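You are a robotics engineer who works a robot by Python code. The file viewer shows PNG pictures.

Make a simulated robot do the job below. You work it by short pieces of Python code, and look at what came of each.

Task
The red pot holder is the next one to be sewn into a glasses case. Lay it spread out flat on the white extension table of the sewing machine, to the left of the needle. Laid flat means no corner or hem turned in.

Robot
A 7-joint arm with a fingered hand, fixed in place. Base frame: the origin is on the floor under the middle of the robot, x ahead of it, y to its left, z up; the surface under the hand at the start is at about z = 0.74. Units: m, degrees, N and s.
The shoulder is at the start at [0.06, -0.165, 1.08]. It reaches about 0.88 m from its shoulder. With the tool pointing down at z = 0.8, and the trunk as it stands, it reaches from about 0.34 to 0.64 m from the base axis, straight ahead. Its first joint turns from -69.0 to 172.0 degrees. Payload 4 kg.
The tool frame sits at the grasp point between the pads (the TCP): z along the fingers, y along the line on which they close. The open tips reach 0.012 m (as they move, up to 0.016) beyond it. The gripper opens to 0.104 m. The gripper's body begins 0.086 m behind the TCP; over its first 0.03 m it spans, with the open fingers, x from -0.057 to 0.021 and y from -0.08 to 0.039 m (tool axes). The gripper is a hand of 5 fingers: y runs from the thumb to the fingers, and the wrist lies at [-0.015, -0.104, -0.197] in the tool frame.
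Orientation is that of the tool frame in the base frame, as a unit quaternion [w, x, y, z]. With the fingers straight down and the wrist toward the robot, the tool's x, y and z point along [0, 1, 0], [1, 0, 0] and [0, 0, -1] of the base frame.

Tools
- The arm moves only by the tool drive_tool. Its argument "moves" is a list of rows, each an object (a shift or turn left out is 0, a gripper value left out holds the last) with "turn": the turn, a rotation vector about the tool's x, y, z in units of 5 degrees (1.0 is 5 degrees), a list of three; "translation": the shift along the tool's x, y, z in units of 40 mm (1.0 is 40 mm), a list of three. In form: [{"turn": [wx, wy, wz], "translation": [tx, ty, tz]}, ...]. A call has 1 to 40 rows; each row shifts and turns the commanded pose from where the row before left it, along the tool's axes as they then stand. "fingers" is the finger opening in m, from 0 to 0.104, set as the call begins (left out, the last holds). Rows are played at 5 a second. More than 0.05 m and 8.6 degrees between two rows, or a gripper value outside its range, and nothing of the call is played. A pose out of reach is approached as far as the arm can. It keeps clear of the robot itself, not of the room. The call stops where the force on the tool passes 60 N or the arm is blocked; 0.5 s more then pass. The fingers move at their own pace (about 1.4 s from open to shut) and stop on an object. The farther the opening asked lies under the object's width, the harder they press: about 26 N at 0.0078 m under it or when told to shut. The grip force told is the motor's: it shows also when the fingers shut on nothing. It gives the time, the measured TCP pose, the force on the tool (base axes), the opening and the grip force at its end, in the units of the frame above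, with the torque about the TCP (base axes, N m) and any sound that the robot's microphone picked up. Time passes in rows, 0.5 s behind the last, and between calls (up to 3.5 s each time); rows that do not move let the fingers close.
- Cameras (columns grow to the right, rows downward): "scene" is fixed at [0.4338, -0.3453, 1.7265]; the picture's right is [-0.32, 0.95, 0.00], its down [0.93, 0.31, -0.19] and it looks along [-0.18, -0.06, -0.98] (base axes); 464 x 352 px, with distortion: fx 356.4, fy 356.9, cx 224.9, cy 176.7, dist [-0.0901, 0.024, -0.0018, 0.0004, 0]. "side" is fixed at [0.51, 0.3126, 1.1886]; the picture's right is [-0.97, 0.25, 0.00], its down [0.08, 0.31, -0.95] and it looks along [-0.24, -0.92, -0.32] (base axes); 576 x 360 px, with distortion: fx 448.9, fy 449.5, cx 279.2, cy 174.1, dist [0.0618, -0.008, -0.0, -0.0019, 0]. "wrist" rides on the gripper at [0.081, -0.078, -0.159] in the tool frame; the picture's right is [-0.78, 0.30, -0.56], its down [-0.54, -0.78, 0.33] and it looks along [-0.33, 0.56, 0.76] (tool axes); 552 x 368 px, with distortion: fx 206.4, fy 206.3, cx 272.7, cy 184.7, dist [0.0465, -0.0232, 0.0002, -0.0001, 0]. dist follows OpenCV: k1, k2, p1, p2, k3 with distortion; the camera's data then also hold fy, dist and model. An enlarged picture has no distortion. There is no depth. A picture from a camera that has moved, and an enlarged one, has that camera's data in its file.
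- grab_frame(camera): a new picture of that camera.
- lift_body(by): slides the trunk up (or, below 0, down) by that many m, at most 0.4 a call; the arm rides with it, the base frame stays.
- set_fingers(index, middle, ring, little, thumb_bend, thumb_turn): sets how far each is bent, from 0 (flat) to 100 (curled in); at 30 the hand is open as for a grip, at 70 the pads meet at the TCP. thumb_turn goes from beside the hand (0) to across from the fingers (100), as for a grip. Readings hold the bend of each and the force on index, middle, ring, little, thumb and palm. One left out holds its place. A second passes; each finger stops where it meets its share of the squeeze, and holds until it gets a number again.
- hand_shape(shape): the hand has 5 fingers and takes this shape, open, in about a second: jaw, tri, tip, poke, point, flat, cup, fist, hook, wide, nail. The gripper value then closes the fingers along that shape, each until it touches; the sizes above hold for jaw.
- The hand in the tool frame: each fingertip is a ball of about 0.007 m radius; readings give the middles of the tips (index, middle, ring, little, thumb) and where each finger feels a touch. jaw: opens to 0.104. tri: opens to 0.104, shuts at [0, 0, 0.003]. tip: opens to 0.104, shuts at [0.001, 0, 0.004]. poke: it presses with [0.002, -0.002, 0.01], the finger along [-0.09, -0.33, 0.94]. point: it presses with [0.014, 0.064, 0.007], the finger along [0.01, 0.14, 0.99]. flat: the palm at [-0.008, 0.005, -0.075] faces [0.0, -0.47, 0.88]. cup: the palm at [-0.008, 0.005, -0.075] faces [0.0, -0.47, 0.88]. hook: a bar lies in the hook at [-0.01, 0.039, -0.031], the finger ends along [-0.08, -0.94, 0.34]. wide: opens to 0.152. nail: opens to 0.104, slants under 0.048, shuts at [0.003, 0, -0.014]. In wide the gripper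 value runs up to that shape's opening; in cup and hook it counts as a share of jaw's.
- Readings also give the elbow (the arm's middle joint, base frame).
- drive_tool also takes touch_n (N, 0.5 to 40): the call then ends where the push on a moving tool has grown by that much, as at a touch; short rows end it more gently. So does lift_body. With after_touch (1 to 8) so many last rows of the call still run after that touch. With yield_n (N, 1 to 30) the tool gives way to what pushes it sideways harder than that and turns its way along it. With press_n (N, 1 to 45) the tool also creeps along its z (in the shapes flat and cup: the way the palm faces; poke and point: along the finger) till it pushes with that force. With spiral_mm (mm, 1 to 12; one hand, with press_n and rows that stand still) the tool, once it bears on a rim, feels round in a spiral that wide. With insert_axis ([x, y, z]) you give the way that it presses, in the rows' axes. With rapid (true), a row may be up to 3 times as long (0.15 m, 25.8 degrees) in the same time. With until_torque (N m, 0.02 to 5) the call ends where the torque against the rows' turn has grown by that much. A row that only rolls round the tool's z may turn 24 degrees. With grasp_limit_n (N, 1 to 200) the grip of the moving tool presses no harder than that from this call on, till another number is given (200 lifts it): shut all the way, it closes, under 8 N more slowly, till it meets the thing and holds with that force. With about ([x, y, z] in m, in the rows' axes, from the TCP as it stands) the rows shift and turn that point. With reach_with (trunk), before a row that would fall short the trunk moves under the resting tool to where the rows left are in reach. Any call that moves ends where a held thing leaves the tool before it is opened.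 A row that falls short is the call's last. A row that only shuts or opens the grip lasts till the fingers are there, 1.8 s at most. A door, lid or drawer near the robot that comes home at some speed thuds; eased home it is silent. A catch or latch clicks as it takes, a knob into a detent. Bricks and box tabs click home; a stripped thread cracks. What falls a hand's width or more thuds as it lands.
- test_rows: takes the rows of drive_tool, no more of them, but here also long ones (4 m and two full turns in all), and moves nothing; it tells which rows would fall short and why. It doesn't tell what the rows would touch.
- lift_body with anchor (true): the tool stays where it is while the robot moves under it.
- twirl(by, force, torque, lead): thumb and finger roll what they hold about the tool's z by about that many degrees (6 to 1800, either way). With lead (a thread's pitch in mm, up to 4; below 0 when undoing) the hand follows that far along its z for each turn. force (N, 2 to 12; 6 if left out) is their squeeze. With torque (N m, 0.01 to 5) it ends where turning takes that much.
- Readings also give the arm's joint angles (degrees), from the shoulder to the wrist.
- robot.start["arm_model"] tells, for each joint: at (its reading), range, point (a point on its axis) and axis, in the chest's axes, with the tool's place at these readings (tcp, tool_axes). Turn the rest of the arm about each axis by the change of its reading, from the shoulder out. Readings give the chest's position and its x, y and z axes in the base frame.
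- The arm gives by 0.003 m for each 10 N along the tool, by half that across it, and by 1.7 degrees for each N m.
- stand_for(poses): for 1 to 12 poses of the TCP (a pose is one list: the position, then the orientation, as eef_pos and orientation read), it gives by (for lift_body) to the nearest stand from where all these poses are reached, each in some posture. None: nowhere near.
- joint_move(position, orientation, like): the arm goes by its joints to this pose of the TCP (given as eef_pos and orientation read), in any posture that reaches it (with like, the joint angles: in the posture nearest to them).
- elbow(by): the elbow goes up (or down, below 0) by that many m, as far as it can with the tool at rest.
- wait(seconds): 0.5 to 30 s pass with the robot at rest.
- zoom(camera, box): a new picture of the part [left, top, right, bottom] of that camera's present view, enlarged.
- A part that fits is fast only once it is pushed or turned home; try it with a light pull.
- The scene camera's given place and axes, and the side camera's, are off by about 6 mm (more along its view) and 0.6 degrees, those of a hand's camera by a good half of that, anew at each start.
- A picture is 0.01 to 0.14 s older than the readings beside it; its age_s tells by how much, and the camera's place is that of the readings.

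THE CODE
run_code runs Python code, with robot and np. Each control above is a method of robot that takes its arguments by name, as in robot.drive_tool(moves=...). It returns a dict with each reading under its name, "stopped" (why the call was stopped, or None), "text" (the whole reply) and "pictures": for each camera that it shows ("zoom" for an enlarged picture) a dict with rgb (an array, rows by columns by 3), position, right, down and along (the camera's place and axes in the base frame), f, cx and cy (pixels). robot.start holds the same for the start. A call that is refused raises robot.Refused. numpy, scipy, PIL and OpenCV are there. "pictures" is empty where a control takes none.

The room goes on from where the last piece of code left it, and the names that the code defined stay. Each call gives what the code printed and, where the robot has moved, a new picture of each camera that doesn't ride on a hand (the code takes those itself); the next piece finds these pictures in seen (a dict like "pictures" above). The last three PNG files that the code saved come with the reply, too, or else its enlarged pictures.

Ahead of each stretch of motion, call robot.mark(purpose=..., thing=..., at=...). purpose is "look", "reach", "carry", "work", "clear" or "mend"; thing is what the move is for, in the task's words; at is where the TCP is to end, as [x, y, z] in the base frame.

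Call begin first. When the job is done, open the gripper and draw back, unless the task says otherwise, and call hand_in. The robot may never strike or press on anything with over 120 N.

Request:
begin()

```text
The code runs in /workdir/runs/start0.
t: 0.0
eef_pos: [0.3024, -0.4257, 1.1088]
orientation: [0.0, 0.707, 0.707, 0.001]
ft_force: [0.0, 0.1, 0.0]
torque: [-0.01, 0.01, 0.0]
opening: 0.1035
finger_force: 0.2
shape: jaw
bend: [30.0, 30.0, 30.0, 30.0, 30.0, 97.0]
finger forces: [0.0, 0.0, 0.0, 0.0, 0.0, 0.1]
fingertips: [[0.0064, 0.058, 0.0029], [-0.0106, 0.0598, 0.0035], [-0.0279, 0.0592, -0.0001], [-0.043, 0.0573, -0.019], [-0.0002, -0.0591, 0.0025]]
joint angles: [56.7, 130.1, -32.0, 117.0, 122.0, -68.9, 2.6]
elbow: [-0.107, -0.4304, 1.2102]
trunk travel left (down, up): [-0.575, 0.335]
chest position: [-0.0005, -0.0043, 1.0803]
chest axes: [[1.0, 0.0002, 0.0001], [-0.0002, 1.0, 0.0038], [-0.0001, -0.0038, 1.0]]
at 0 s; pictures: scene, side
```

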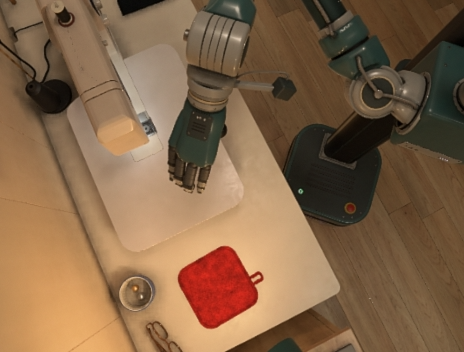

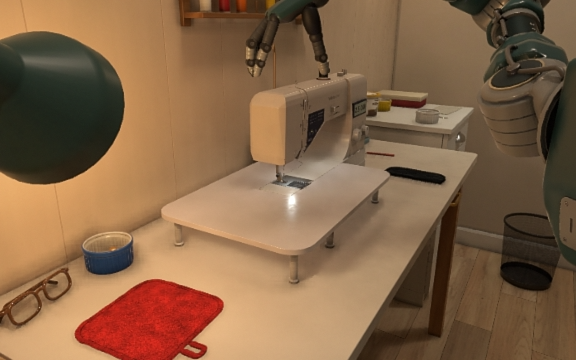

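```python
print(robot.start.keys())
for k,v in robot.start.items():
    if k not in('pictures','text'): print(k,v)
for k,p in robot.start['pictures'].items(): print(k,{a:b for a,b in p.items() if a!='rgb'})
from PIL import Image
def save(p,n,s=1):
    im=Image.fromarray(np.asarray(p['rgb']).astype(np.uint8))
    if s!=1: im=im.resize((int(im.width*s),int(im.height*s)),Image.LANCZOS)
    im.save(n)
save(robot.start['pictures']['scene'],'a.png',2.5)
save(robot.start['pictures']['side'],'b.png',2)
w=robot.grab_frame(camera='wrist')
save(w['pictures']['wrist'],'c.png',2)
```

```text
dict_keys(['stopped', 'text', 't', 'eef_pos', 'orientation', 'ft_force', 'torque', 'opening', 'finger_force', 'shape', 'bend', 'finger forces', 'fingertips', 'joint angles', 'elbow', 'trunk travel left (down, up)', 'chest position', 'chest axes', 'pictures', 'arm_model'])
stopped None
t 0.0
eef_pos [0.3024, -0.4257, 1.1088]
orientation [0.0, 0.707, 0.707, 0.001]
ft_force [0.0, 0.1, 0.0]
torque [-0.01, 0.01, 0.0]
opening 0.1035
finger_force 0.2
shape jaw
bend [30.0, 30.0, 30.0, 30.0, 30.0, 97.0]
finger forces [0.0, 0.0, 0.0, 0.0, 0.0, 0.1]
fingertips [[0.0064, 0.058, 0.0029], [-0.0106, 0.0598, 0.0035], [-0.0279, 0.0592, -0.0001], [-0.043, 0.0573, -0.019], [-0.0002, -0.0591, 0.0025]]
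joint angles [56.7, 130.1, -32.0, 117.0, 122.0, -68.9, 2.6]
elbow [-0.107, -0.4304, 1.2102]
trunk travel left (down, up) [-0.575, 0.335]
chest position [-0.0005, -0.0043, 1.0803]
chest axes [[1.0, 0.0002, 0.0001], [-0.0002, 1.0, 0.0038], [-0.0001, -0.0038, 1.0]]
arm_model {'at': [56.68, 130.06, -32.02, 116.97, 122.02, -68.86, 2.58], 'range': [[-66.0, 170.0], [-23.0, 147.0], [-147.0, 147.0], [2.0, 144.0], [-164.0, 164.0], [-115.0, 115.0], [-172.0, 172.0]], 'point': [[0.0601, -0.0909, 0.0002], [0.0601, -0.1609, 0.0005], [0.0052, -0.2388, 0.0369], [-0.1067, -0.4275, 0.1314], [-0.0105, -0.4396, 0.1701], [0.1987, -0.4301, 0.2293], [0.2318, -0.4303, 0.1854]], 'axis': [[0.0, -1.0, 0.0038], [-0.5494, -0.0032, -0.8356], [-0.5378, -0.764, 0.3564], [-0.251, 0.5487, 0.7975], [0.9612, 0.0441, 0.2722], [0.0362, -0.9988, 0.0338], [0.6017, -0.0052, -0.7987]], 'slides': [False, False, False, False, False, False, False], 'tcp': [0.3031, -0.4164, 0.032], 'tool_axes': [[-0.0002, 1.0, -0.0067], [1.0, 0.0002, -0.0002], [-0.0002, -0.0067, -1.0]]}
scene {'position': array([ 0.4338, -0.3453,  1.7265]), 'right': array([-0.3195,  0.9476,  0.    ]), 'down': array([ 0.9311,  0.3139, -0.186 ]), 'along': array([-0.1762, -0.0594, -0.9826]), 'f': 356.4, 'cx': 224.9, 'cy': 176.7, 'fy': 356.9, 'dist': array([-0.0901,  0.024 , -0.0018,  0.0004,  0.    ]), 'model': 'radial', 'age_s': 0.107}
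wrist {'position': array([ 0.2224, -0.3439,  1.2683]), 'right': array([ 0.2983, -0.7761,  0.5556]), 'down': array([-0.7765, -0.5358, -0.3315]), 'along': array([ 0.555 , -0.3325, -0.7624]), 'f': 206.4, 'cx': 272.7, 'cy': 184.7, 'fy': 206.3, 'dist': array([ 0.0465, -0.0232,  0.0002, -0.0001,  0.    ]), 'model': 'radial', 'age_s': 0.034}
side {'position': array([0.51  , 0.3126, 1.1886]), 'right': array([-0.9684,  0.2494,  0.    ]), 'down': array([ 0.0804,  0.3124, -0.9465]), 'along': array([-0.236 , -0.9166, -0.3226]), 'f': 448.9, 'cx': 279.2, 'cy': 174.1, 'fy': 449.5, 'dist': array([ 0.0618, -0.008 , -0.    , -0.0019,  0.    ]), 'model': 'radial', 'age_s': 0.085}
at 0 s; pictures: a.png, b.png, c.png
```

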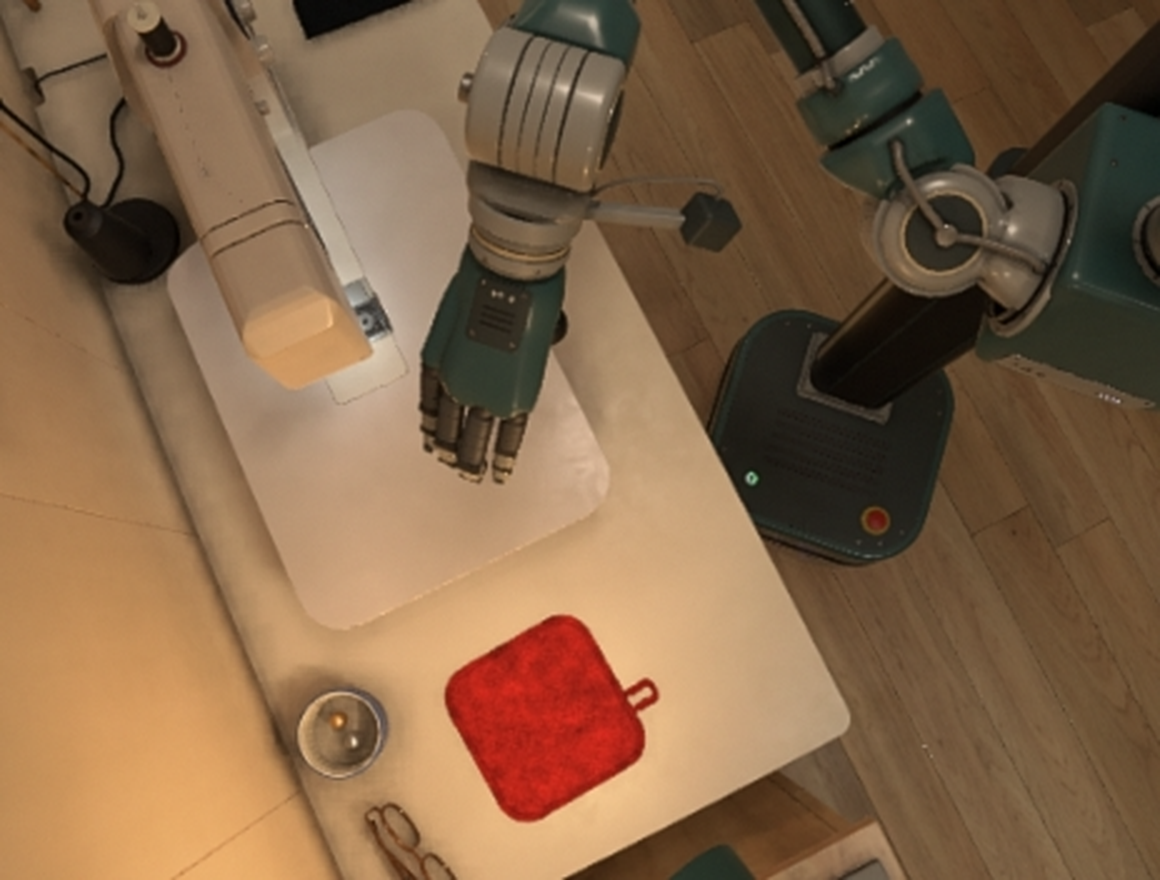

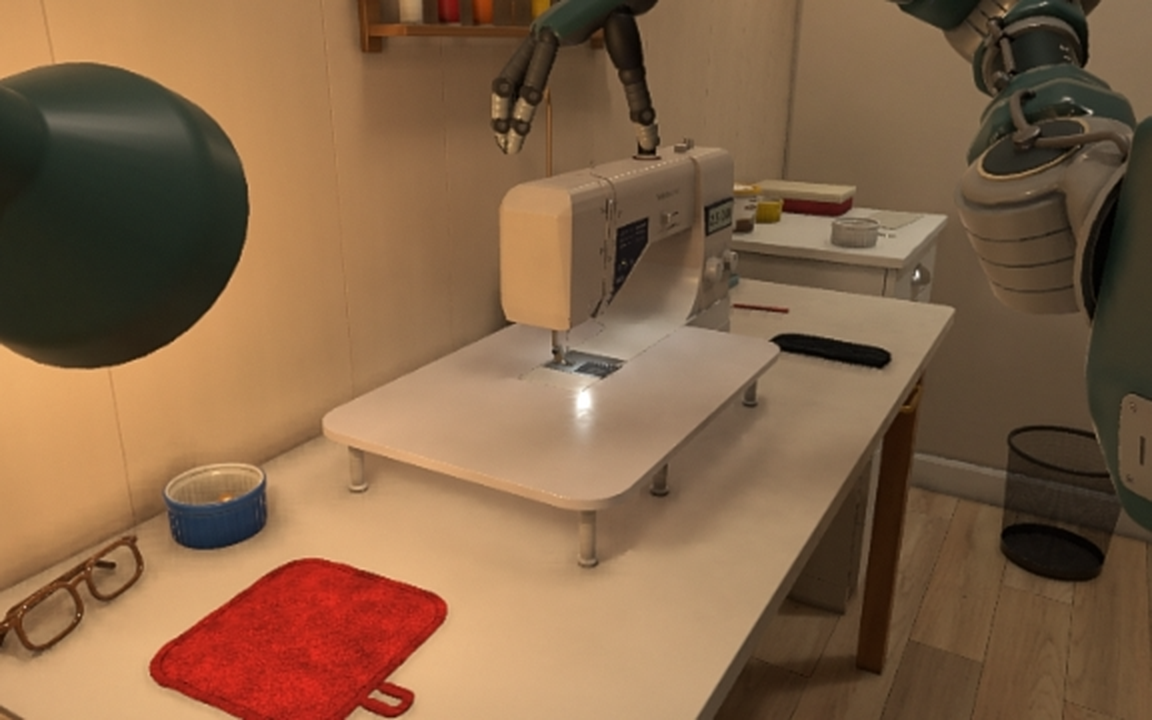

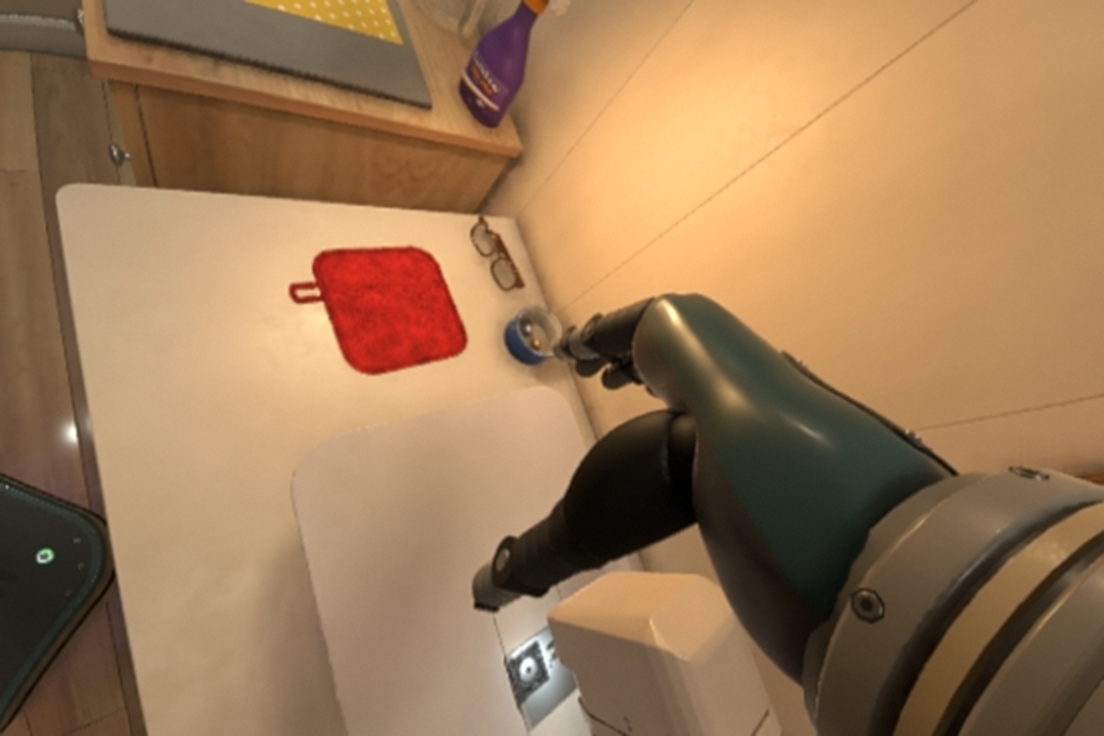

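```python
import cv2
from scipy.spatial.transform import Rotation as Rot
def ray(p,u,v):
    if 'dist' in p and p['dist'] is not None:
        K=np.array([[p['f'],0,p['cx']],[0,p.get('fy',p['f']),p['cy']],[0,0,1]])
        x,y=cv2.undistortPoints(np.array([[[u,v]]],float),K,np.array(p['dist']))[0,0]
    else:
        x,y=(u-p['cx'])/p['f'],(v-p['cy'])/p.get('fy',p['f'])
    d=x*np.array(p['right'])+y*np.array(p['down'])+np.array(p['along'])
    return np.array(p['position']),d/np.linalg.norm(d)
def onz(p,u,v,z):
    o,d=ray(p,u,v); return o+d*(z-o[2])/d[2]
def tri(*rays):
    A=np.zeros((3,3));b=np.zeros(3)
    for o,d in rays:
        M=np.eye(3)-np.outer(d,d);A+=M;b+=M@o
    X=np.linalg.solve(A,b)
    return X,[float(np.linalg.norm(np.cross(X-o,d))) for o,d in rays]
def proj(p,X):
    X=np.atleast_2d(X)-np.array(p['position'])
    c=np.stack([X@p['right'],X@p['down'],X@p['along']],1)
    K=np.array([[p['f'],0,p['cx']],[0,p.get('fy',p['f']),p['cy']],[0,0,1]])
    D=np.array(p['dist']) if p.get('dist') is not None else np.zeros(5)
    return cv2.projectPoints(c,np.zeros(3),np.zeros(3),K,D)[0][:,0]
np.set_printoptions(precision=4,suppress=True)
S0=robot.start['pictures']['scene'];D0=robot.start['pictures']['side'];W0=robot.start['pictures']['wrist']
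z1=robot.zoom(camera='scene',box=[165,235,275,335])['pictures']['zoom']
z2=robot.zoom(camera='side',box=[65,265,235,360])['pictures']['zoom']
z3=robot.zoom(camera='side',box=[150,130,400,290])['pictures']['zoom']
for z in (z1,z2,z3): print(z['rgb'].shape,{a:b for a,b in z.items() if a!='rgb'})
save(z1,'a.png');save(z2,'b.png');save(z3,'c.png')
```

```text
(354, 464, 3) {'position': array([ 0.4338, -0.3453,  1.7265]), 'right': array([-0.3195,  0.9476,  0.    ]), 'down': array([ 0.9311,  0.3139, -0.186 ]), 'along': array([-0.1762, -0.0594, -0.9826]), 'f': 1222.4, 'cx': 249.3, 'cy': -200.4, 'age_s': 0.107}
(358, 576, 3) {'position': array([0.51  , 0.3126, 1.1886]), 'right': array([-0.9684,  0.2494,  0.    ]), 'down': array([ 0.0804,  0.3124, -0.9465]), 'along': array([-0.236 , -0.9166, -0.3226]), 'f': 1550.7, 'cx': 726.5, 'cy': -280.4, 'age_s': 0.085}
(358, 576, 3) {'position': array([0.51  , 0.3126, 1.1886]), 'right': array([-0.9684,  0.2494,  0.    ]), 'down': array([ 0.0804,  0.3124, -0.9465]), 'along': array([-0.236 , -0.9166, -0.3226]), 'f': 1010.4, 'cx': 296.7, 'cy': 98.9, 'age_s': 0.085}
at 0 s; pictures: a.png, b.png, c.png
```

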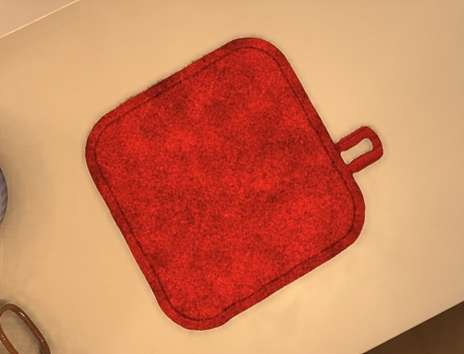

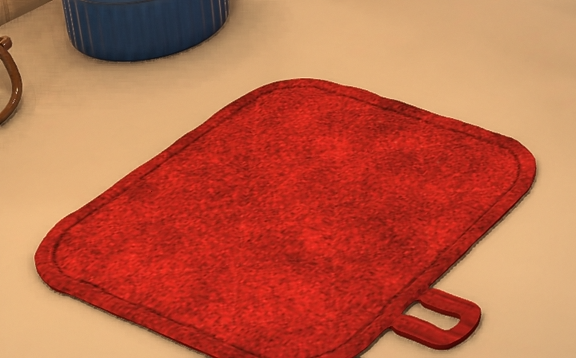

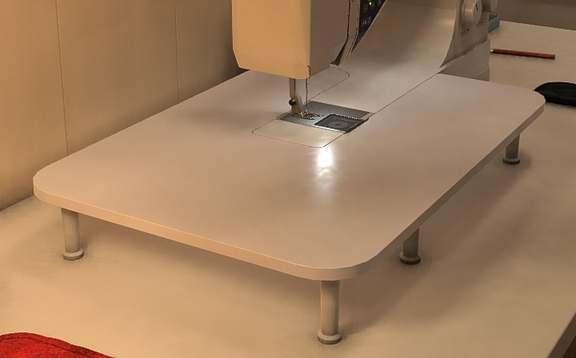

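```python
print('loop hole',tri(ray(z1,357,151),ray(z2,433,316)))
def redmask(p):
    a=p['rgb'].astype(float)
    return ((a[...,0]>2.2*a[...,1])&(a[...,0]>60)&(a[...,0]>2.2*a[...,2])).astype(np.uint8)
def outline(p,z):
    m=redmask(p)
    cs,_=cv2.findContours(m,cv2.RETR_EXTERNAL,cv2.CHAIN_APPROX_NONE)
    c=max(cs,key=cv2.contourArea)[:,0]
    return np.array([onz(p,u,v,z) for u,v in c])
import matplotlib; matplotlib.use('Agg')
import matplotlib.pyplot as plt
fig,ax=plt.subplots(1,3,figsize=(18,7))
for a,z in zip(ax,(0.73,0.74,0.75)):
    for p,c in((z1,'r'),(z2,'b'),(W0,'g')):
        o=outline(p,z); a.plot(o[:,0],o[:,1],c)
    a.set_aspect('equal');a.grid();a.set_title(str(z))
plt.savefig('a.png')
z4=robot.zoom(camera='scene',box=[55,110,255,260])['pictures']['zoom']
save(z4,'b.png',2)
```

```text
loop hole (array([ 0.4949, -0.2367,  0.7415]), [0.0009119225975638079, 0.000911922597563672])
Traceback (most recent call last):
  File "code3", line 10, in <module>
    import matplotlib; matplotlib.use('Agg')
    ^^^^^^^^^^^^^^^^^
ModuleNotFoundError: No module named 'matplotlib'
at 0 s; pictures: none, as the robot has not moved
```

```python
def topview(p,z,xr=(0.15,0.85),yr=(-0.85,0.05),res=0.001):
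    # image up = +x, image left = +y
    xs=np.arange(xr[1],xr[0],-res); ys=np.arange(yr[1],yr[0],-res)
    X,Y=np.meshgrid(xs,ys,indexing='ij')
    P=np.stack([X.ravel(),Y.ravel(),np.full(X.size,z)],1)
    Q=P-np.array(p['position'])
    c=np.stack([Q@p['right'],Q@p['down'],Q@p['along']],1)
    x=c[:,0]/c[:,2];y=c[:,1]/c[:,2]
    D=np.array(p['dist']) if p.get('dist') is not None else np.zeros(5)
    r2=x*x+y*y;k=1+D[0]*r2+D[1]*r2*r2
    xd=x*k+2*D[2]*x*y+D[3]*(r2+2*x*x);yd=y*k+D[2]*(r2+2*y*y)+2*D[3]*x*y
    u=xd*p['f']+p['cx'];v=yd*p.get('fy',p['f'])+p['cy']
    bad=(c[:,2]<=0)|(r2>3.5);u[bad]=-9;v[bad]=-9
    im=cv2.remap(np.ascontiguousarray(p['rgb']).astype(np.uint8),u.reshape(X.shape).astype(np.float32),v.reshape(X.shape).astype(np.float32),cv2.INTER_CUBIC)
    step=0.05
    for gx in np.arange(np.ceil(xr[0]/step)*step,xr[1],step):
        r=int(round((xr[1]-gx)/res)); ov=im.copy();cv2.line(ov,(0,r),(im.shape[1],r),(0,255,255),1);im=cv2.addWeighted(ov,.3,im,.7,0);cv2.putText(im,'%.2f'%gx,(0,r-2),0,0.4,(0,255,255))
    for gy in np.arange(np.ceil(yr[0]/step)*step,yr[1],step):
        r=int(round((yr[1]-gy)/res)); ov=im.copy();cv2.line(ov,(r,0),(r,im.shape[0]),(0,255,255),1);im=cv2.addWeighted(ov,.3,im,.7,0);cv2.putText(im,'%.2f'%gy,(r+1,12),0,0.35,(0,255,255))
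    return im
Image.fromarray(topview(S0,0.74)).save('a.png')
for z in (0.73,0.74,0.75):
    for n,p in(('scene',z1),('side',z2),('wrist',W0)):
        o=outline(p,z); r=cv2.minAreaRect((o[:,:2]*1000).astype(np.float32)); print(z,n,np.round(r[0],1),np.round(r[1],1),round(r[2],1),o[:,0].min().round(4),o[:,0].max().round(4),o[:,1].min().round(4),o[:,1].max().round(4))
z4=robot.zoom(camera='scene',box=[55,110,255,260])['pictures']['zoom']
save(z4,'b.png',2)
save(z3,'c.png',2)
```

```text
0.73 scene [ 536.9 -316.7] [183.  210.5] 48.6 0.4368 0.6614 -0.4398 -0.2145
0.73 side [ 540.  -333.7] [189.3 217.8] 48.9 0.4377 0.668 -0.461 -0.2293
0.73 wrist [ 545.8 -314.9] [181.1 209.6] 48.4 0.4464 0.67 -0.437 -0.2128
0.74 scene [ 535.8 -317. ] [181.2 208.4] 48.6 0.4368 0.6592 -0.4388 -0.2158
0.74 side [ 539.4 -319.6] [185.2 213.1] 48.9 0.4392 0.6646 -0.4441 -0.2174
0.74 wrist [ 539.8 -315.4] [177.8 205.7] 48.4 0.4423 0.6617 -0.4353 -0.2152
0.75 scene [ 534.8 -317.3] [179.4 206.3] 48.6 0.4367 0.6569 -0.4379 -0.2171
0.75 side [ 538.7 -305.5] [181.1 208.3] 48.9 0.4408 0.6611 -0.4273 -0.2056
0.75 wrist [ 533.8 -315.9] [174.4 201.9] 48.4 0.4381 0.6534 -0.4335 -0.2176
at 0 s; pictures: a.png, b.png, c.png
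```

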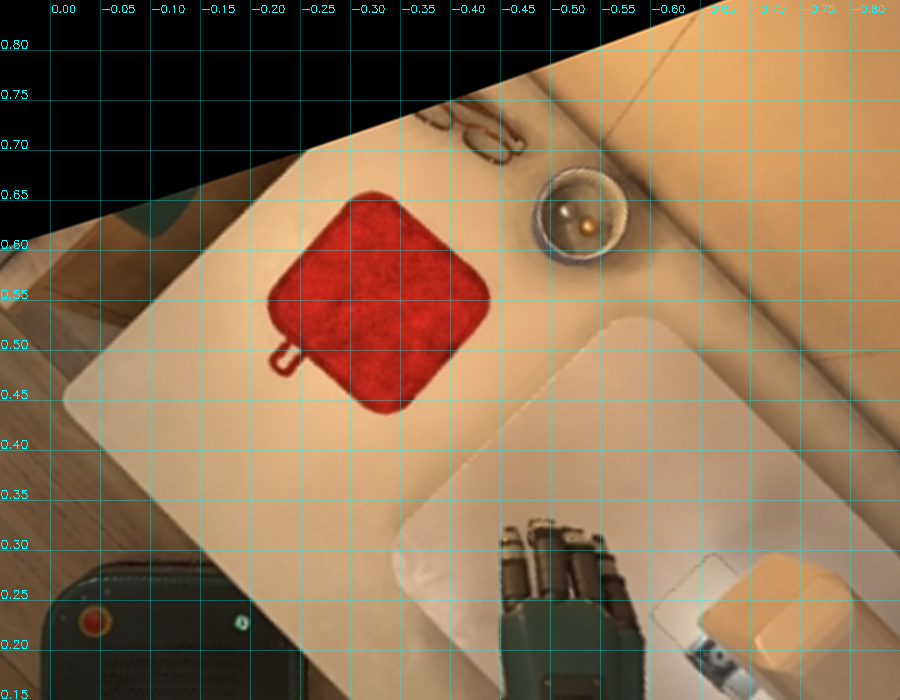

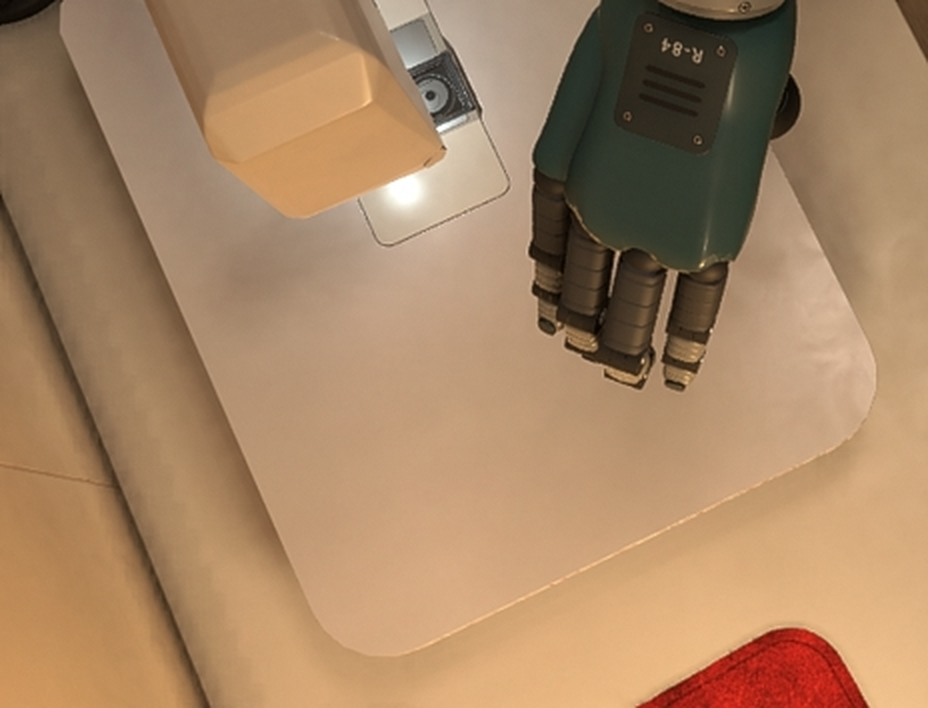

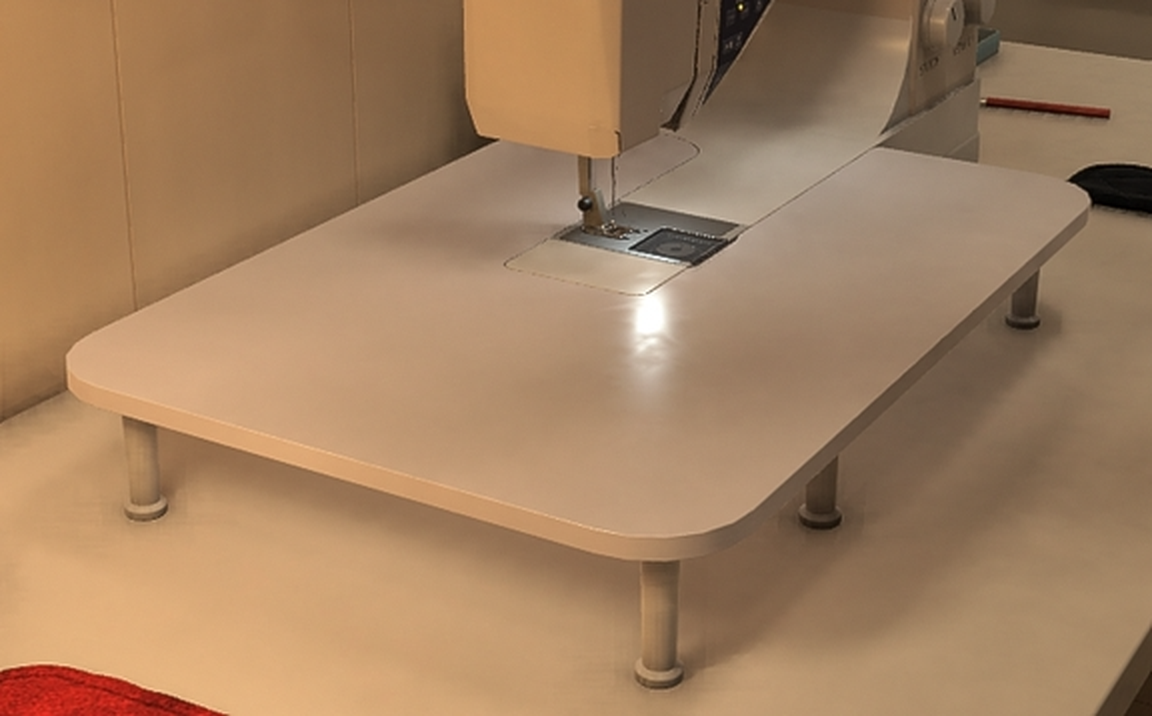

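```python
print('bobbin',tri(ray(z4,433/2,96/2),ray(z3,677/2,246/2)))
print('arm corner front',tri(ray(z4,508/2,190/2),ray(z3,645/2,295/2)))
print('arm corner back',tri(ray(z4,385/2,245/2),ray(z3,504/2,265/2)))
a=topview(S0,0.81,xr=(0.0,0.7),yr=(-0.95,-0.2));b=topview(z3,0.81,xr=(0.0,0.7),yr=(-0.95,-0.2));c=topview(W0,0.81,xr=(0.0,0.7),yr=(-0.95,-0.2))
Image.fromarray(a).save('a.png');Image.fromarray(b).save('b.png');Image.fromarray(c).save('c.png')
```

```text
bobbin (array([ 0.2176, -0.6396,  0.823 ]), [0.0019512929785703234, 0.0019512929785703726])
arm corner front (array([ 0.2545, -0.5781,  0.8223]), [8.761755316397991e-05, 8.76175531639186e-05])
arm corner back (array([ 0.3107, -0.6337,  0.8234]), [0.0027775836564635096, 0.0027775836564634224])
at 0 s; pictures: a.png, b.png, c.png
```

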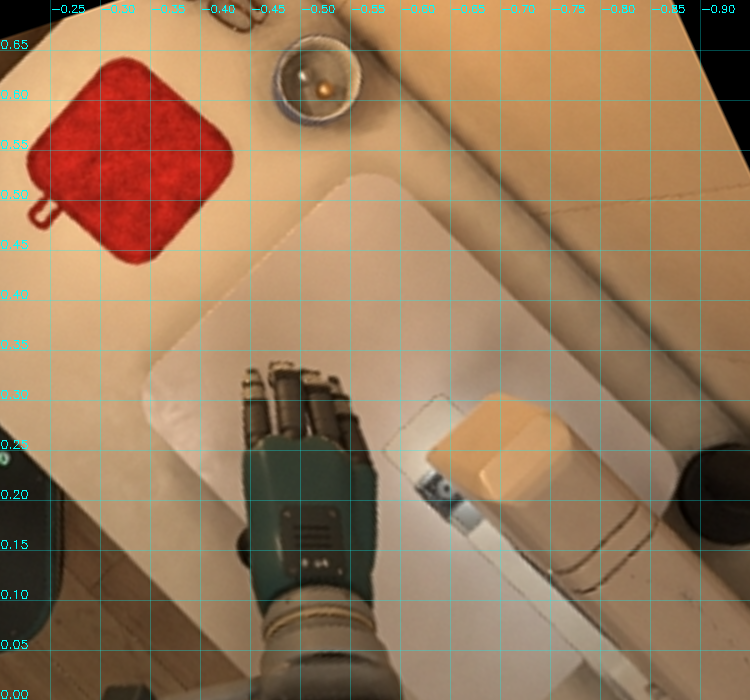

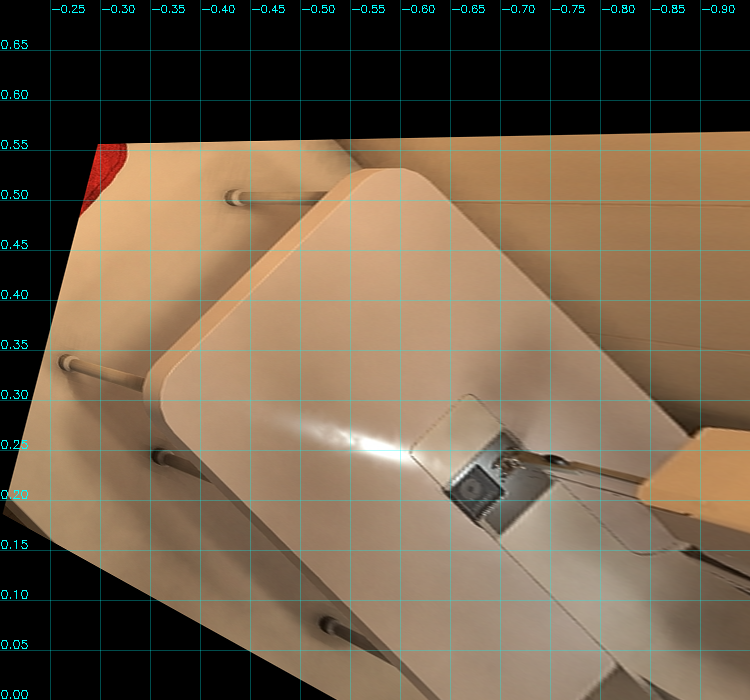

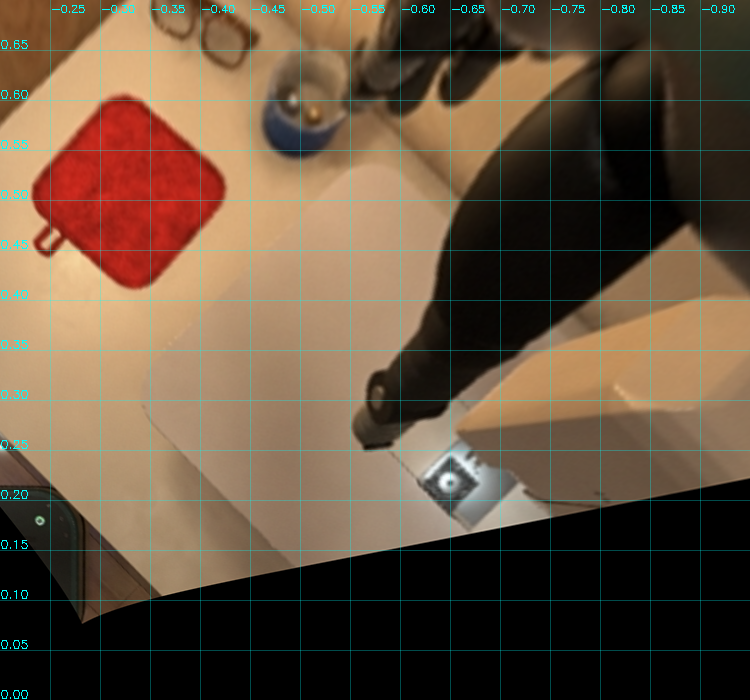

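```python
ang=np.radians(45)
U=np.array([np.cos(ang),np.sin(ang),0]);V=np.array([np.sin(ang),-np.cos(ang),0]) # U: machine's left, V: toward the wall
def uv(P): P=np.asarray(P);return np.array([P[...,0]*U[0]+P[...,1]*U[1],P[...,0]*V[0]+P[...,1]*V[1]]).T
def xyz(u,v,z): return u*U+v*V+np.array([0,0,z])
def tv(p,z,ur=(-0.45,0.35),vr=(0.3,0.9),res=0.001):
    vs=np.arange(vr[1],vr[0],-res); us=np.arange(ur[1],ur[0],-res)
    Vv,Uu=np.meshgrid(vs,us,indexing='ij')
    P=Uu.ravel()[:,None]*U+Vv.ravel()[:,None]*V+np.array([0,0,z])
    Q=P-np.array(p['position'])
    c=np.stack([Q@p['right'],Q@p['down'],Q@p['along']],1)
    x=c[:,0]/c[:,2];y=c[:,1]/c[:,2]
    D=np.array(p['dist']) if p.get('dist') is not None else np.zeros(5)
    r2=x*x+y*y;k=1+D[0]*r2+D[1]*r2*r2
    xd=x*k+2*D[2]*x*y+D[3]*(r2+2*x*x);yd=y*k+D[2]*(r2+2*y*y)+2*D[3]*x*y
    u=xd*p['f']+p['cx'];v=yd*p.get('fy',p['f'])+p['cy']
    bad=(c[:,2]<=0)|(r2>3.5);u[bad]=-9;v[bad]=-9
    im=cv2.remap(np.ascontiguousarray(p['rgb']).astype(np.uint8),u.reshape(Vv.shape).astype(np.float32),v.reshape(Vv.shape).astype(np.float32),cv2.INTER_CUBIC)
    step=0.05
    for gx in np.arange(np.ceil(vr[0]/step)*step,vr[1],step):
        r=int(round((vr[1]-gx)/res)); ov=im.copy();cv2.line(ov,(0,r),(im.shape[1],r),(0,255,255),1);im=cv2.addWeighted(ov,.25,im,.75,0);cv2.putText(im,'%.2f'%gx,(0,r-2),0,0.4,(0,255,255))
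    for gy in np.arange(np.ceil(ur[0]/step)*step,ur[1],step):
        r=int(round((ur[1]-gy)/res)); ov=im.copy();cv2.line(ov,(r,0),(r,im.shape[0]),(0,255,255),1);im=cv2.addWeighted(ov,.25,im,.75,0);cv2.putText(im,'%.2f'%gy,(r+1,12),0,0.35,(0,255,255))
    return im
Image.fromarray(tv(S0,0.82)).save('a.png');Image.fromarray(tv(z3,0.82)).save('b.png');Image.fromarray(tv(S0,0.742)).save('c.png')
print(uv([0.51,0.3126]),uv([0.06,-0.165]),uv([0.3024,-0.4257]))
```

```text
[0.5817 0.1396] [-0.0742  0.1591] [-0.0872  0.5148]
at 0 s; pictures: a.png, b.png, c.png
```

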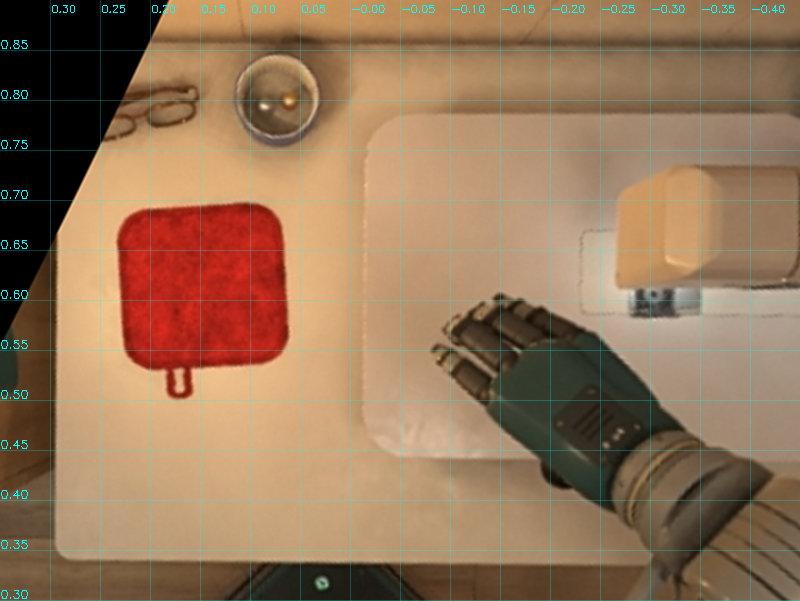

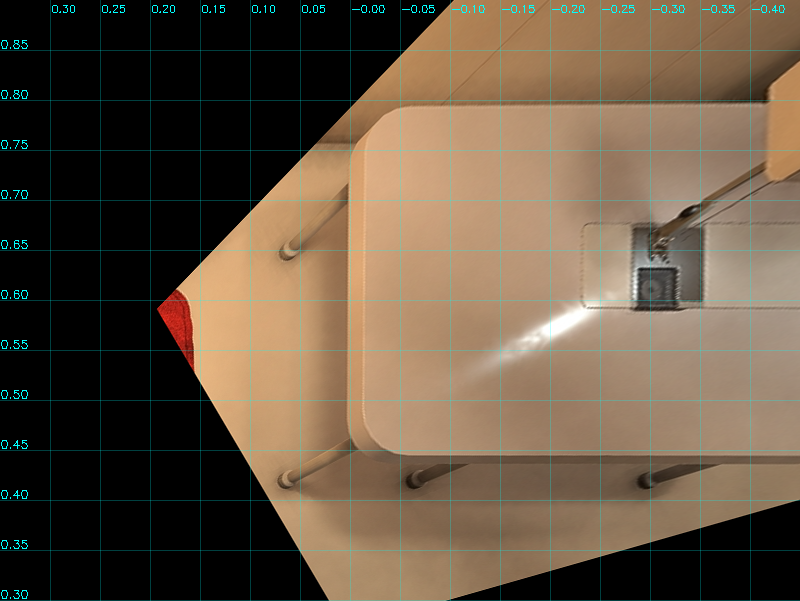

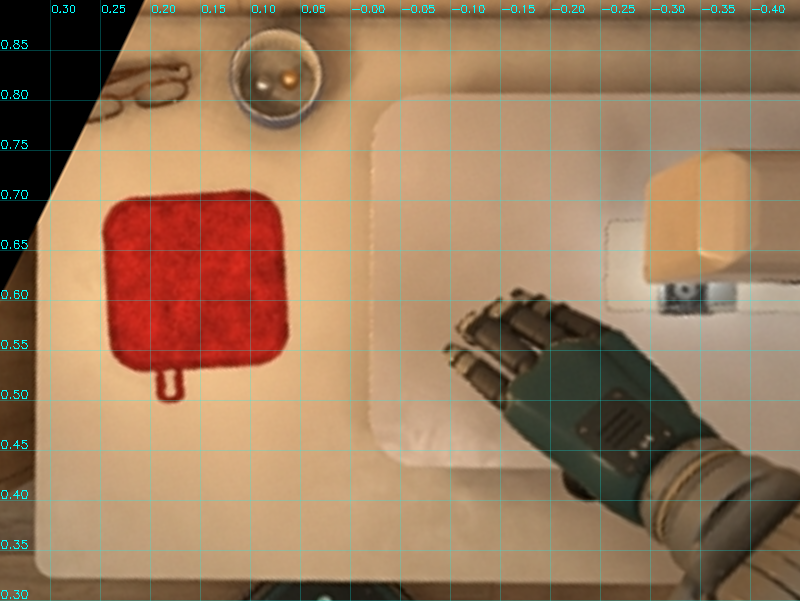

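```python
o=uv(outline(z1,0.742)); o2=uv(outline(z2,0.742)); o3=uv(outline(W0,0.742))
for q in (o,o2,o3):
    m=(abs(q[:,0]-0.16)<0.04)&(q[:,1]>0.66); f=np.polyfit(q[m,0],q[m,1],1); 
    m2=(abs(q[:,1]-0.66)<0.01)
    print('far edge v',np.polyval(f,0.16),np.degrees(np.arctan(f[0])),'u range',q[m2,0].min(),q[m2,0].max())
# machine head: lower left front corner
X,e=tri(ray(z4,443/2,157/2),ray(z3,618/2,150/2));print('head low front',X,uv(X),e)
X,e=tri(ray(z4,297/2,218/2),ray(z3,472/2,130/2));print('head low back',X,uv(X),e)
X,e=tri(ray(S0,331/2.5,318/2.5),ray(D0,568/2,207/2));print('head top front',X,uv(X),e)
X,e=tri(ray(S0,712/2.5,900/2.5),ray(D0,48,107));print('lamp',X,uv(X),e)
def Ryaw(deg,tilt=0):
    # tool y points along heading deg; tilt>0 leans the fingers toward the heading
    a=np.radians(deg);y=np.array([np.cos(a),np.sin(a),0]);z=np.array([0,0,-1.]);x=np.cross(y,z)
    return Rot.from_matrix(np.stack([x,y,z],1))*Rot.from_rotvec([-np.radians(tilt),0,0])
def q2R(q): return Rot.from_quat([q[1],q[2],q[3],q[0]])
def R2q(R): x,y,z,w=R.as_quat(); return [w,x,y,z]
def mkrows(p0,R0,poses):
    rows=[];p,R=np.array(p0,float),R0
    for P,Q in poses:
        t=R.inv().apply(np.array(P)-p)/0.04; w=np.degrees((R.inv()*Q).as_rotvec())/5
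        rows.append({'turn':[float(a) for a in w],'translation':[float(a) for a in t]});p,R=np.array(P,float),Q
    return rows
from scipy.interpolate import CubicSpline,PchipInterpolator
from scipy.spatial.transform import Slerp
def path(pts,R0,R1,n,ease=True):
    pts=np.array(pts,float);s=np.r_[0,np.cumsum(np.linalg.norm(np.diff(pts,axis=0),axis=1))];s/=s[-1]
    f=PchipInterpolator(s,pts);t=np.linspace(0,1,n+1)[1:]
    if ease: t=0.4*t+0.6*(3*t**2-2*t**3)
    sl=Slerp([0,1],Rot.concatenate([R0,R1]))
    return [(f(a),sl(min(a,1))) for a in t]
def show(r):
    print({k:r[k] for k in ('stopped','t','eef_pos','ft_force','opening','finger_force','finger forces','joint angles','elbow') if k in r},'uv',uv(r['eef_pos']))
cur=robot.start
p0,R0=np.array(cur['eef_pos']),q2R(cur['orientation'])
Rg=Ryaw(-41.5); print(Rg.as_matrix(), Ryaw(0,20).as_matrix())
G=xyz(0.160,0.659,0.80)
poses=path([p0,xyz(0.10,0.625,0.94),G],R0,Rg,14)
poses2=poses+[(xyz(0.16,0.659,0.755),Rg),(xyz(0.16,0.62,1.0),Rg),(xyz(-0.125,0.55,1.0),Ryaw(-45)),(xyz(-0.125,0.67,0.835),Ryaw(-45))]
print(robot.test_rows(moves=mkrows(p0,R0,poses2))['text'])
```

```text
far edge v 0.7060350896588437 -3.6084660130351858 u range 0.06733800835847265 0.2490129026992861
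far edge v 0.7104685567237927 -4.174172174416074 u range 0.06867251974853739 0.25382520372386874
far edge v 0.7049261857371164 -3.538404700354228 u range 0.0722713893407354 0.24871996979428662
head low front [ 0.2624 -0.5998  0.8912] [-0.2386  0.6097] [0.00017515360922534044, 0.00017515360922521408]
head low back [ 0.3205 -0.6632  0.8874] [-0.2423  0.6956] [0.002476448187457933, 0.002476448187457992]
head top front [ 0.2669 -0.603   1.0227] [-0.2376  0.6151] [0.0031160524168555833, 0.0031160524168556475]
lamp [ 0.6029 -0.1847  1.1003] [0.2957 0.5569] [0.01772497778631913, 0.017724977786318877]
[[ 0.6626  0.749   0.    ]
 [ 0.749  -0.6626  0.    ]
 [ 0.      0.     -1.    ]] [[ 0.      0.9397  0.342 ]
 [ 1.      0.      0.    ]
 [ 0.      0.342  -0.9397]]
every row is in reach
fingertips at the last pose, as now bent (base frame): [[0.431, -0.597, 0.833], [0.42, -0.61, 0.832], [0.408, -0.622, 0.836], [0.396, -0.631, 0.855], [0.344, -0.519, 0.834]]
at 0 s; pictures: scene, side
```

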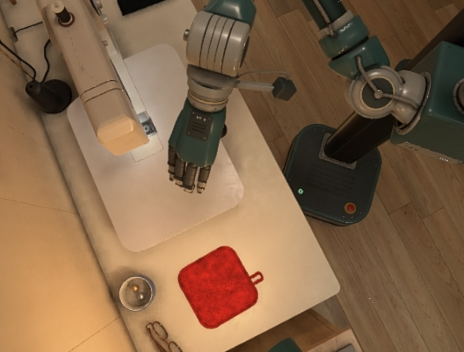

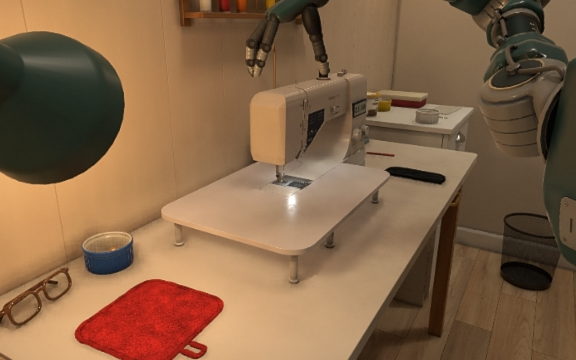

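```python
za=robot.zoom(camera='scene',box=[220,270,380,352])['pictures']['zoom']
zb=robot.zoom(camera='side',box=[0,0,300,220])['pictures']['zoom']
zc=robot.zoom(camera='wrist',box=[0,0,330,160])['pictures']['zoom']
save(za,'a.png',2);save(zb,'b.png',1.5);save(zc,'c.png',2)
```

```text
at 0 s; pictures: a.png, b.png, c.png
```

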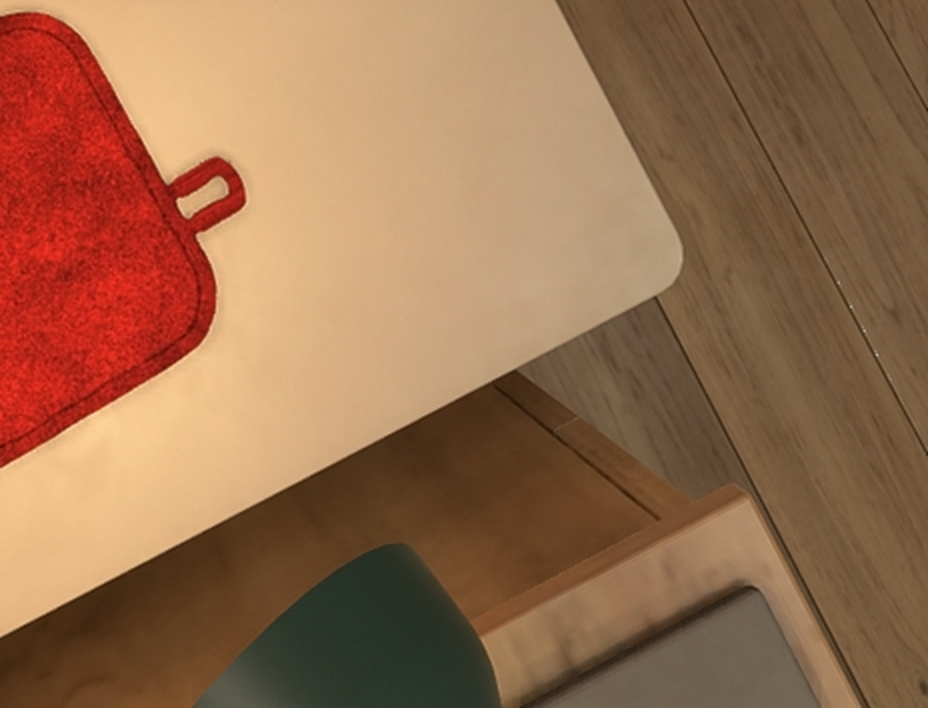

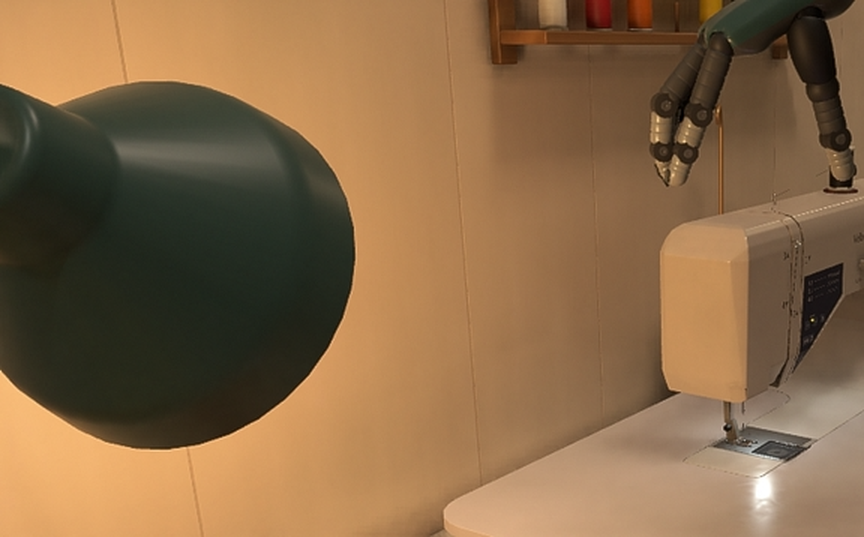

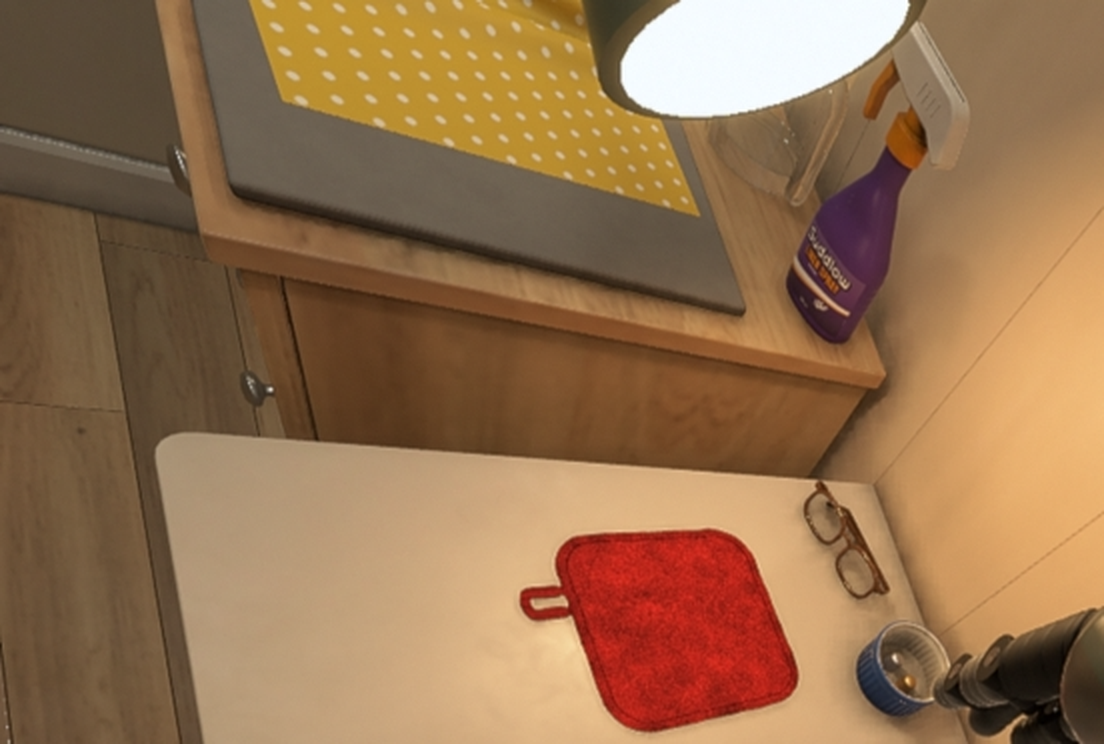

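```python
from scipy.optimize import least_squares
obs=[(za,np.array([(400,544),(340,562),(280,610),(230,665),(197,705)])/2),
     (zb,np.array([(354,255),(335,180),(290,127),(335,335),(280,400),(210,440),(160,449)])/1.5),
     (zc,np.array([(600,75),(630,108),(700,120),(790,103),(870,65),(920,15)])/2)]
def circ(x,n=360):
    c=x[:3];nrm=Rot.from_rotvec([x[3],x[4],0]);t=np.linspace(0,2*np.pi,n)
    return c+nrm.apply(np.stack([np.cos(t),np.sin(t),0*t],1)*x[5])
def res(x):
    C=circ(x,1500);out=[]
    for p,px in obs:
        q=proj(p,C)
        out+= [np.min(np.linalg.norm(q-a,axis=1))/p['f']*500 for a in px]
    return out
best=None
for rx in(-.8,0.,.8):
  for ry in(-.8,0.,.8):
    s=least_squares(res,[0.65,-0.17,1.08,rx,ry,0.08],diff_step=1e-3)
    if best is None or s.cost<best.cost:best=s
print(best.cost,best.x);C=circ(best.x);c=uv(C);i=c[:,0].argmin()
print('rim u min',c[i],C[i,2],'z range',C[:,2].min(),C[:,2].max(),'v range',c[:,1].min(),c[:,1].max(),'lowest at',c[C[:,2].argmin()])
for P,Q in poses:
    cam=P+Q.apply([0.081,-0.078,-0.159]);wr=P+Q.apply([-0.015,-0.104,-0.197])
    print(uv(P),P[2].round(3),'cam clr',np.linalg.norm(C-cam,axis=1).min().round(3),'wrist clr',np.linalg.norm(C-wr,axis=1).min().round(3))
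```

```text
7.964980684003343 [ 0.6247 -0.218   1.0953  1.9601 -0.7674  0.0795]
rim u min [0.2388 0.5607] 1.147158579362471 z range 1.0269086583239546 1.1636856249052538 v range 0.5213063492424127 0.6704777830189502 lowest at [0.3247 0.5798]
[-0.0734  0.5231] 1.102 cam clr 0.359 wrist clr 0.435
[-0.0543  0.5344] 1.091 cam clr 0.331 wrist clr 0.41
[-0.0315  0.5479] 1.076 cam clr 0.296 wrist clr 0.379
[-0.0064  0.5628] 1.057 cam clr 0.257 wrist clr 0.344
[0.0195 0.578 ] 1.035 cam clr 0.216 wrist clr 0.306
[0.0449 0.593 ] 1.01 cam clr 0.175 wrist clr 0.268
[0.0688 0.6069] 0.983 cam clr 0.137 wrist clr 0.233
[0.0903 0.6194] 0.954 cam clr 0.106 wrist clr 0.201
[0.1089 0.6301] 0.925 cam clr 0.088 wrist clr 0.176
[0.1249 0.6392] 0.895 cam clr 0.084 wrist clr 0.159
[0.1379 0.6467] 0.865 cam clr 0.088 wrist clr 0.152
[0.1481 0.6524] 0.838 cam clr 0.094 wrist clr 0.15
[0.1553 0.6564] 0.816 cam clr 0.1 wrist clr 0.152
[0.16  0.659] 0.8 cam clr 0.106 wrist clr 0.155
at 0 s; pictures: none, as the robot has not moved
```

```python
Rg=Ryaw(-41.3)
G=xyz(0.158,0.660,0.778)
poses=path([p0,xyz(0.03,0.59,0.93),xyz(0.13,0.648,0.825),G],R0,Rg,14)
LAMP=C
def clr(poses):
    return (min(np.linalg.norm(LAMP-(P+Q.apply([0.081,-0.078,-0.159])),axis=1).min() for P,Q in poses),
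            min(np.linalg.norm(LAMP-(P+Q.apply([-0.015,-0.104,-0.197])),axis=1).min() for P,Q in poses))
print(clr(poses))
rows=mkrows(p0,R0,poses)
print(max(np.linalg.norm(r['translation'])*0.04 for r in rows),max(np.linalg.norm(r['turn'])*5 for r in rows))
robot.mark(purpose='reach',thing='red pot holder',at=[float(a) for a in xyz(0.158,0.660,0.755)])
cur=robot.drive_tool(moves=rows,fingers=0.05)
cmdP,cmdR=poses[-1]
print(cur['text'])
W1=robot.grab_frame(camera='wrist')['pictures']['wrist'];save(W1,'a.png',2)
zb=robot.zoom(camera='side',box=[55,220,255,360])['pictures']['zoom'];save(zb,'b.png',1.6)
```

```text
(np.float64(0.11587012490871945), np.float64(0.16907540355734701))
0.040391561798524774 3.8169528303040856
t: 4.4
eef_pos: [0.5776, -0.3519, 0.7787]
orientation: [-0.002, 0.91, 0.415, -0.003]
ft_force: [0.0, 0.5, -0.3]
torque: [-0.01, 0.01, 0.02]
opening: 0.0502
finger_force: 0.1
shape: jaw
bend: [51.0, 51.0, 51.0, 51.0, 50.0, 100.0]
finger forces: [0.0, 0.0, 0.1, 0.1, 0.1, 0.0]
fingertips: [[0.0055, 0.0316, 0.0039], [-0.011, 0.0318, 0.0036], [-0.0273, 0.0331, -0.0004], [-0.0421, 0.0342, -0.0122], [0.0007, -0.0338, 0.0023]]
joint angles: [-59.5, 132.2, 26.3, 99.6, 59.0, -50.2, 107.4]
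elbow: [0.2753, -0.4138, 1.1853]
joints allow a turn about the tool's z of: [40.0, -50.0]
trunk travel left (down, up): [-0.575, 0.335]
chest position: [0.0025, -0.0043, 1.0806]
chest axes: [[1.0, 0.0, -0.0025], [0.0, 1.0, 0.0033], [0.0025, -0.0033, 1.0]]
at 4 s; pictures: scene, side, a.png, b.png
```

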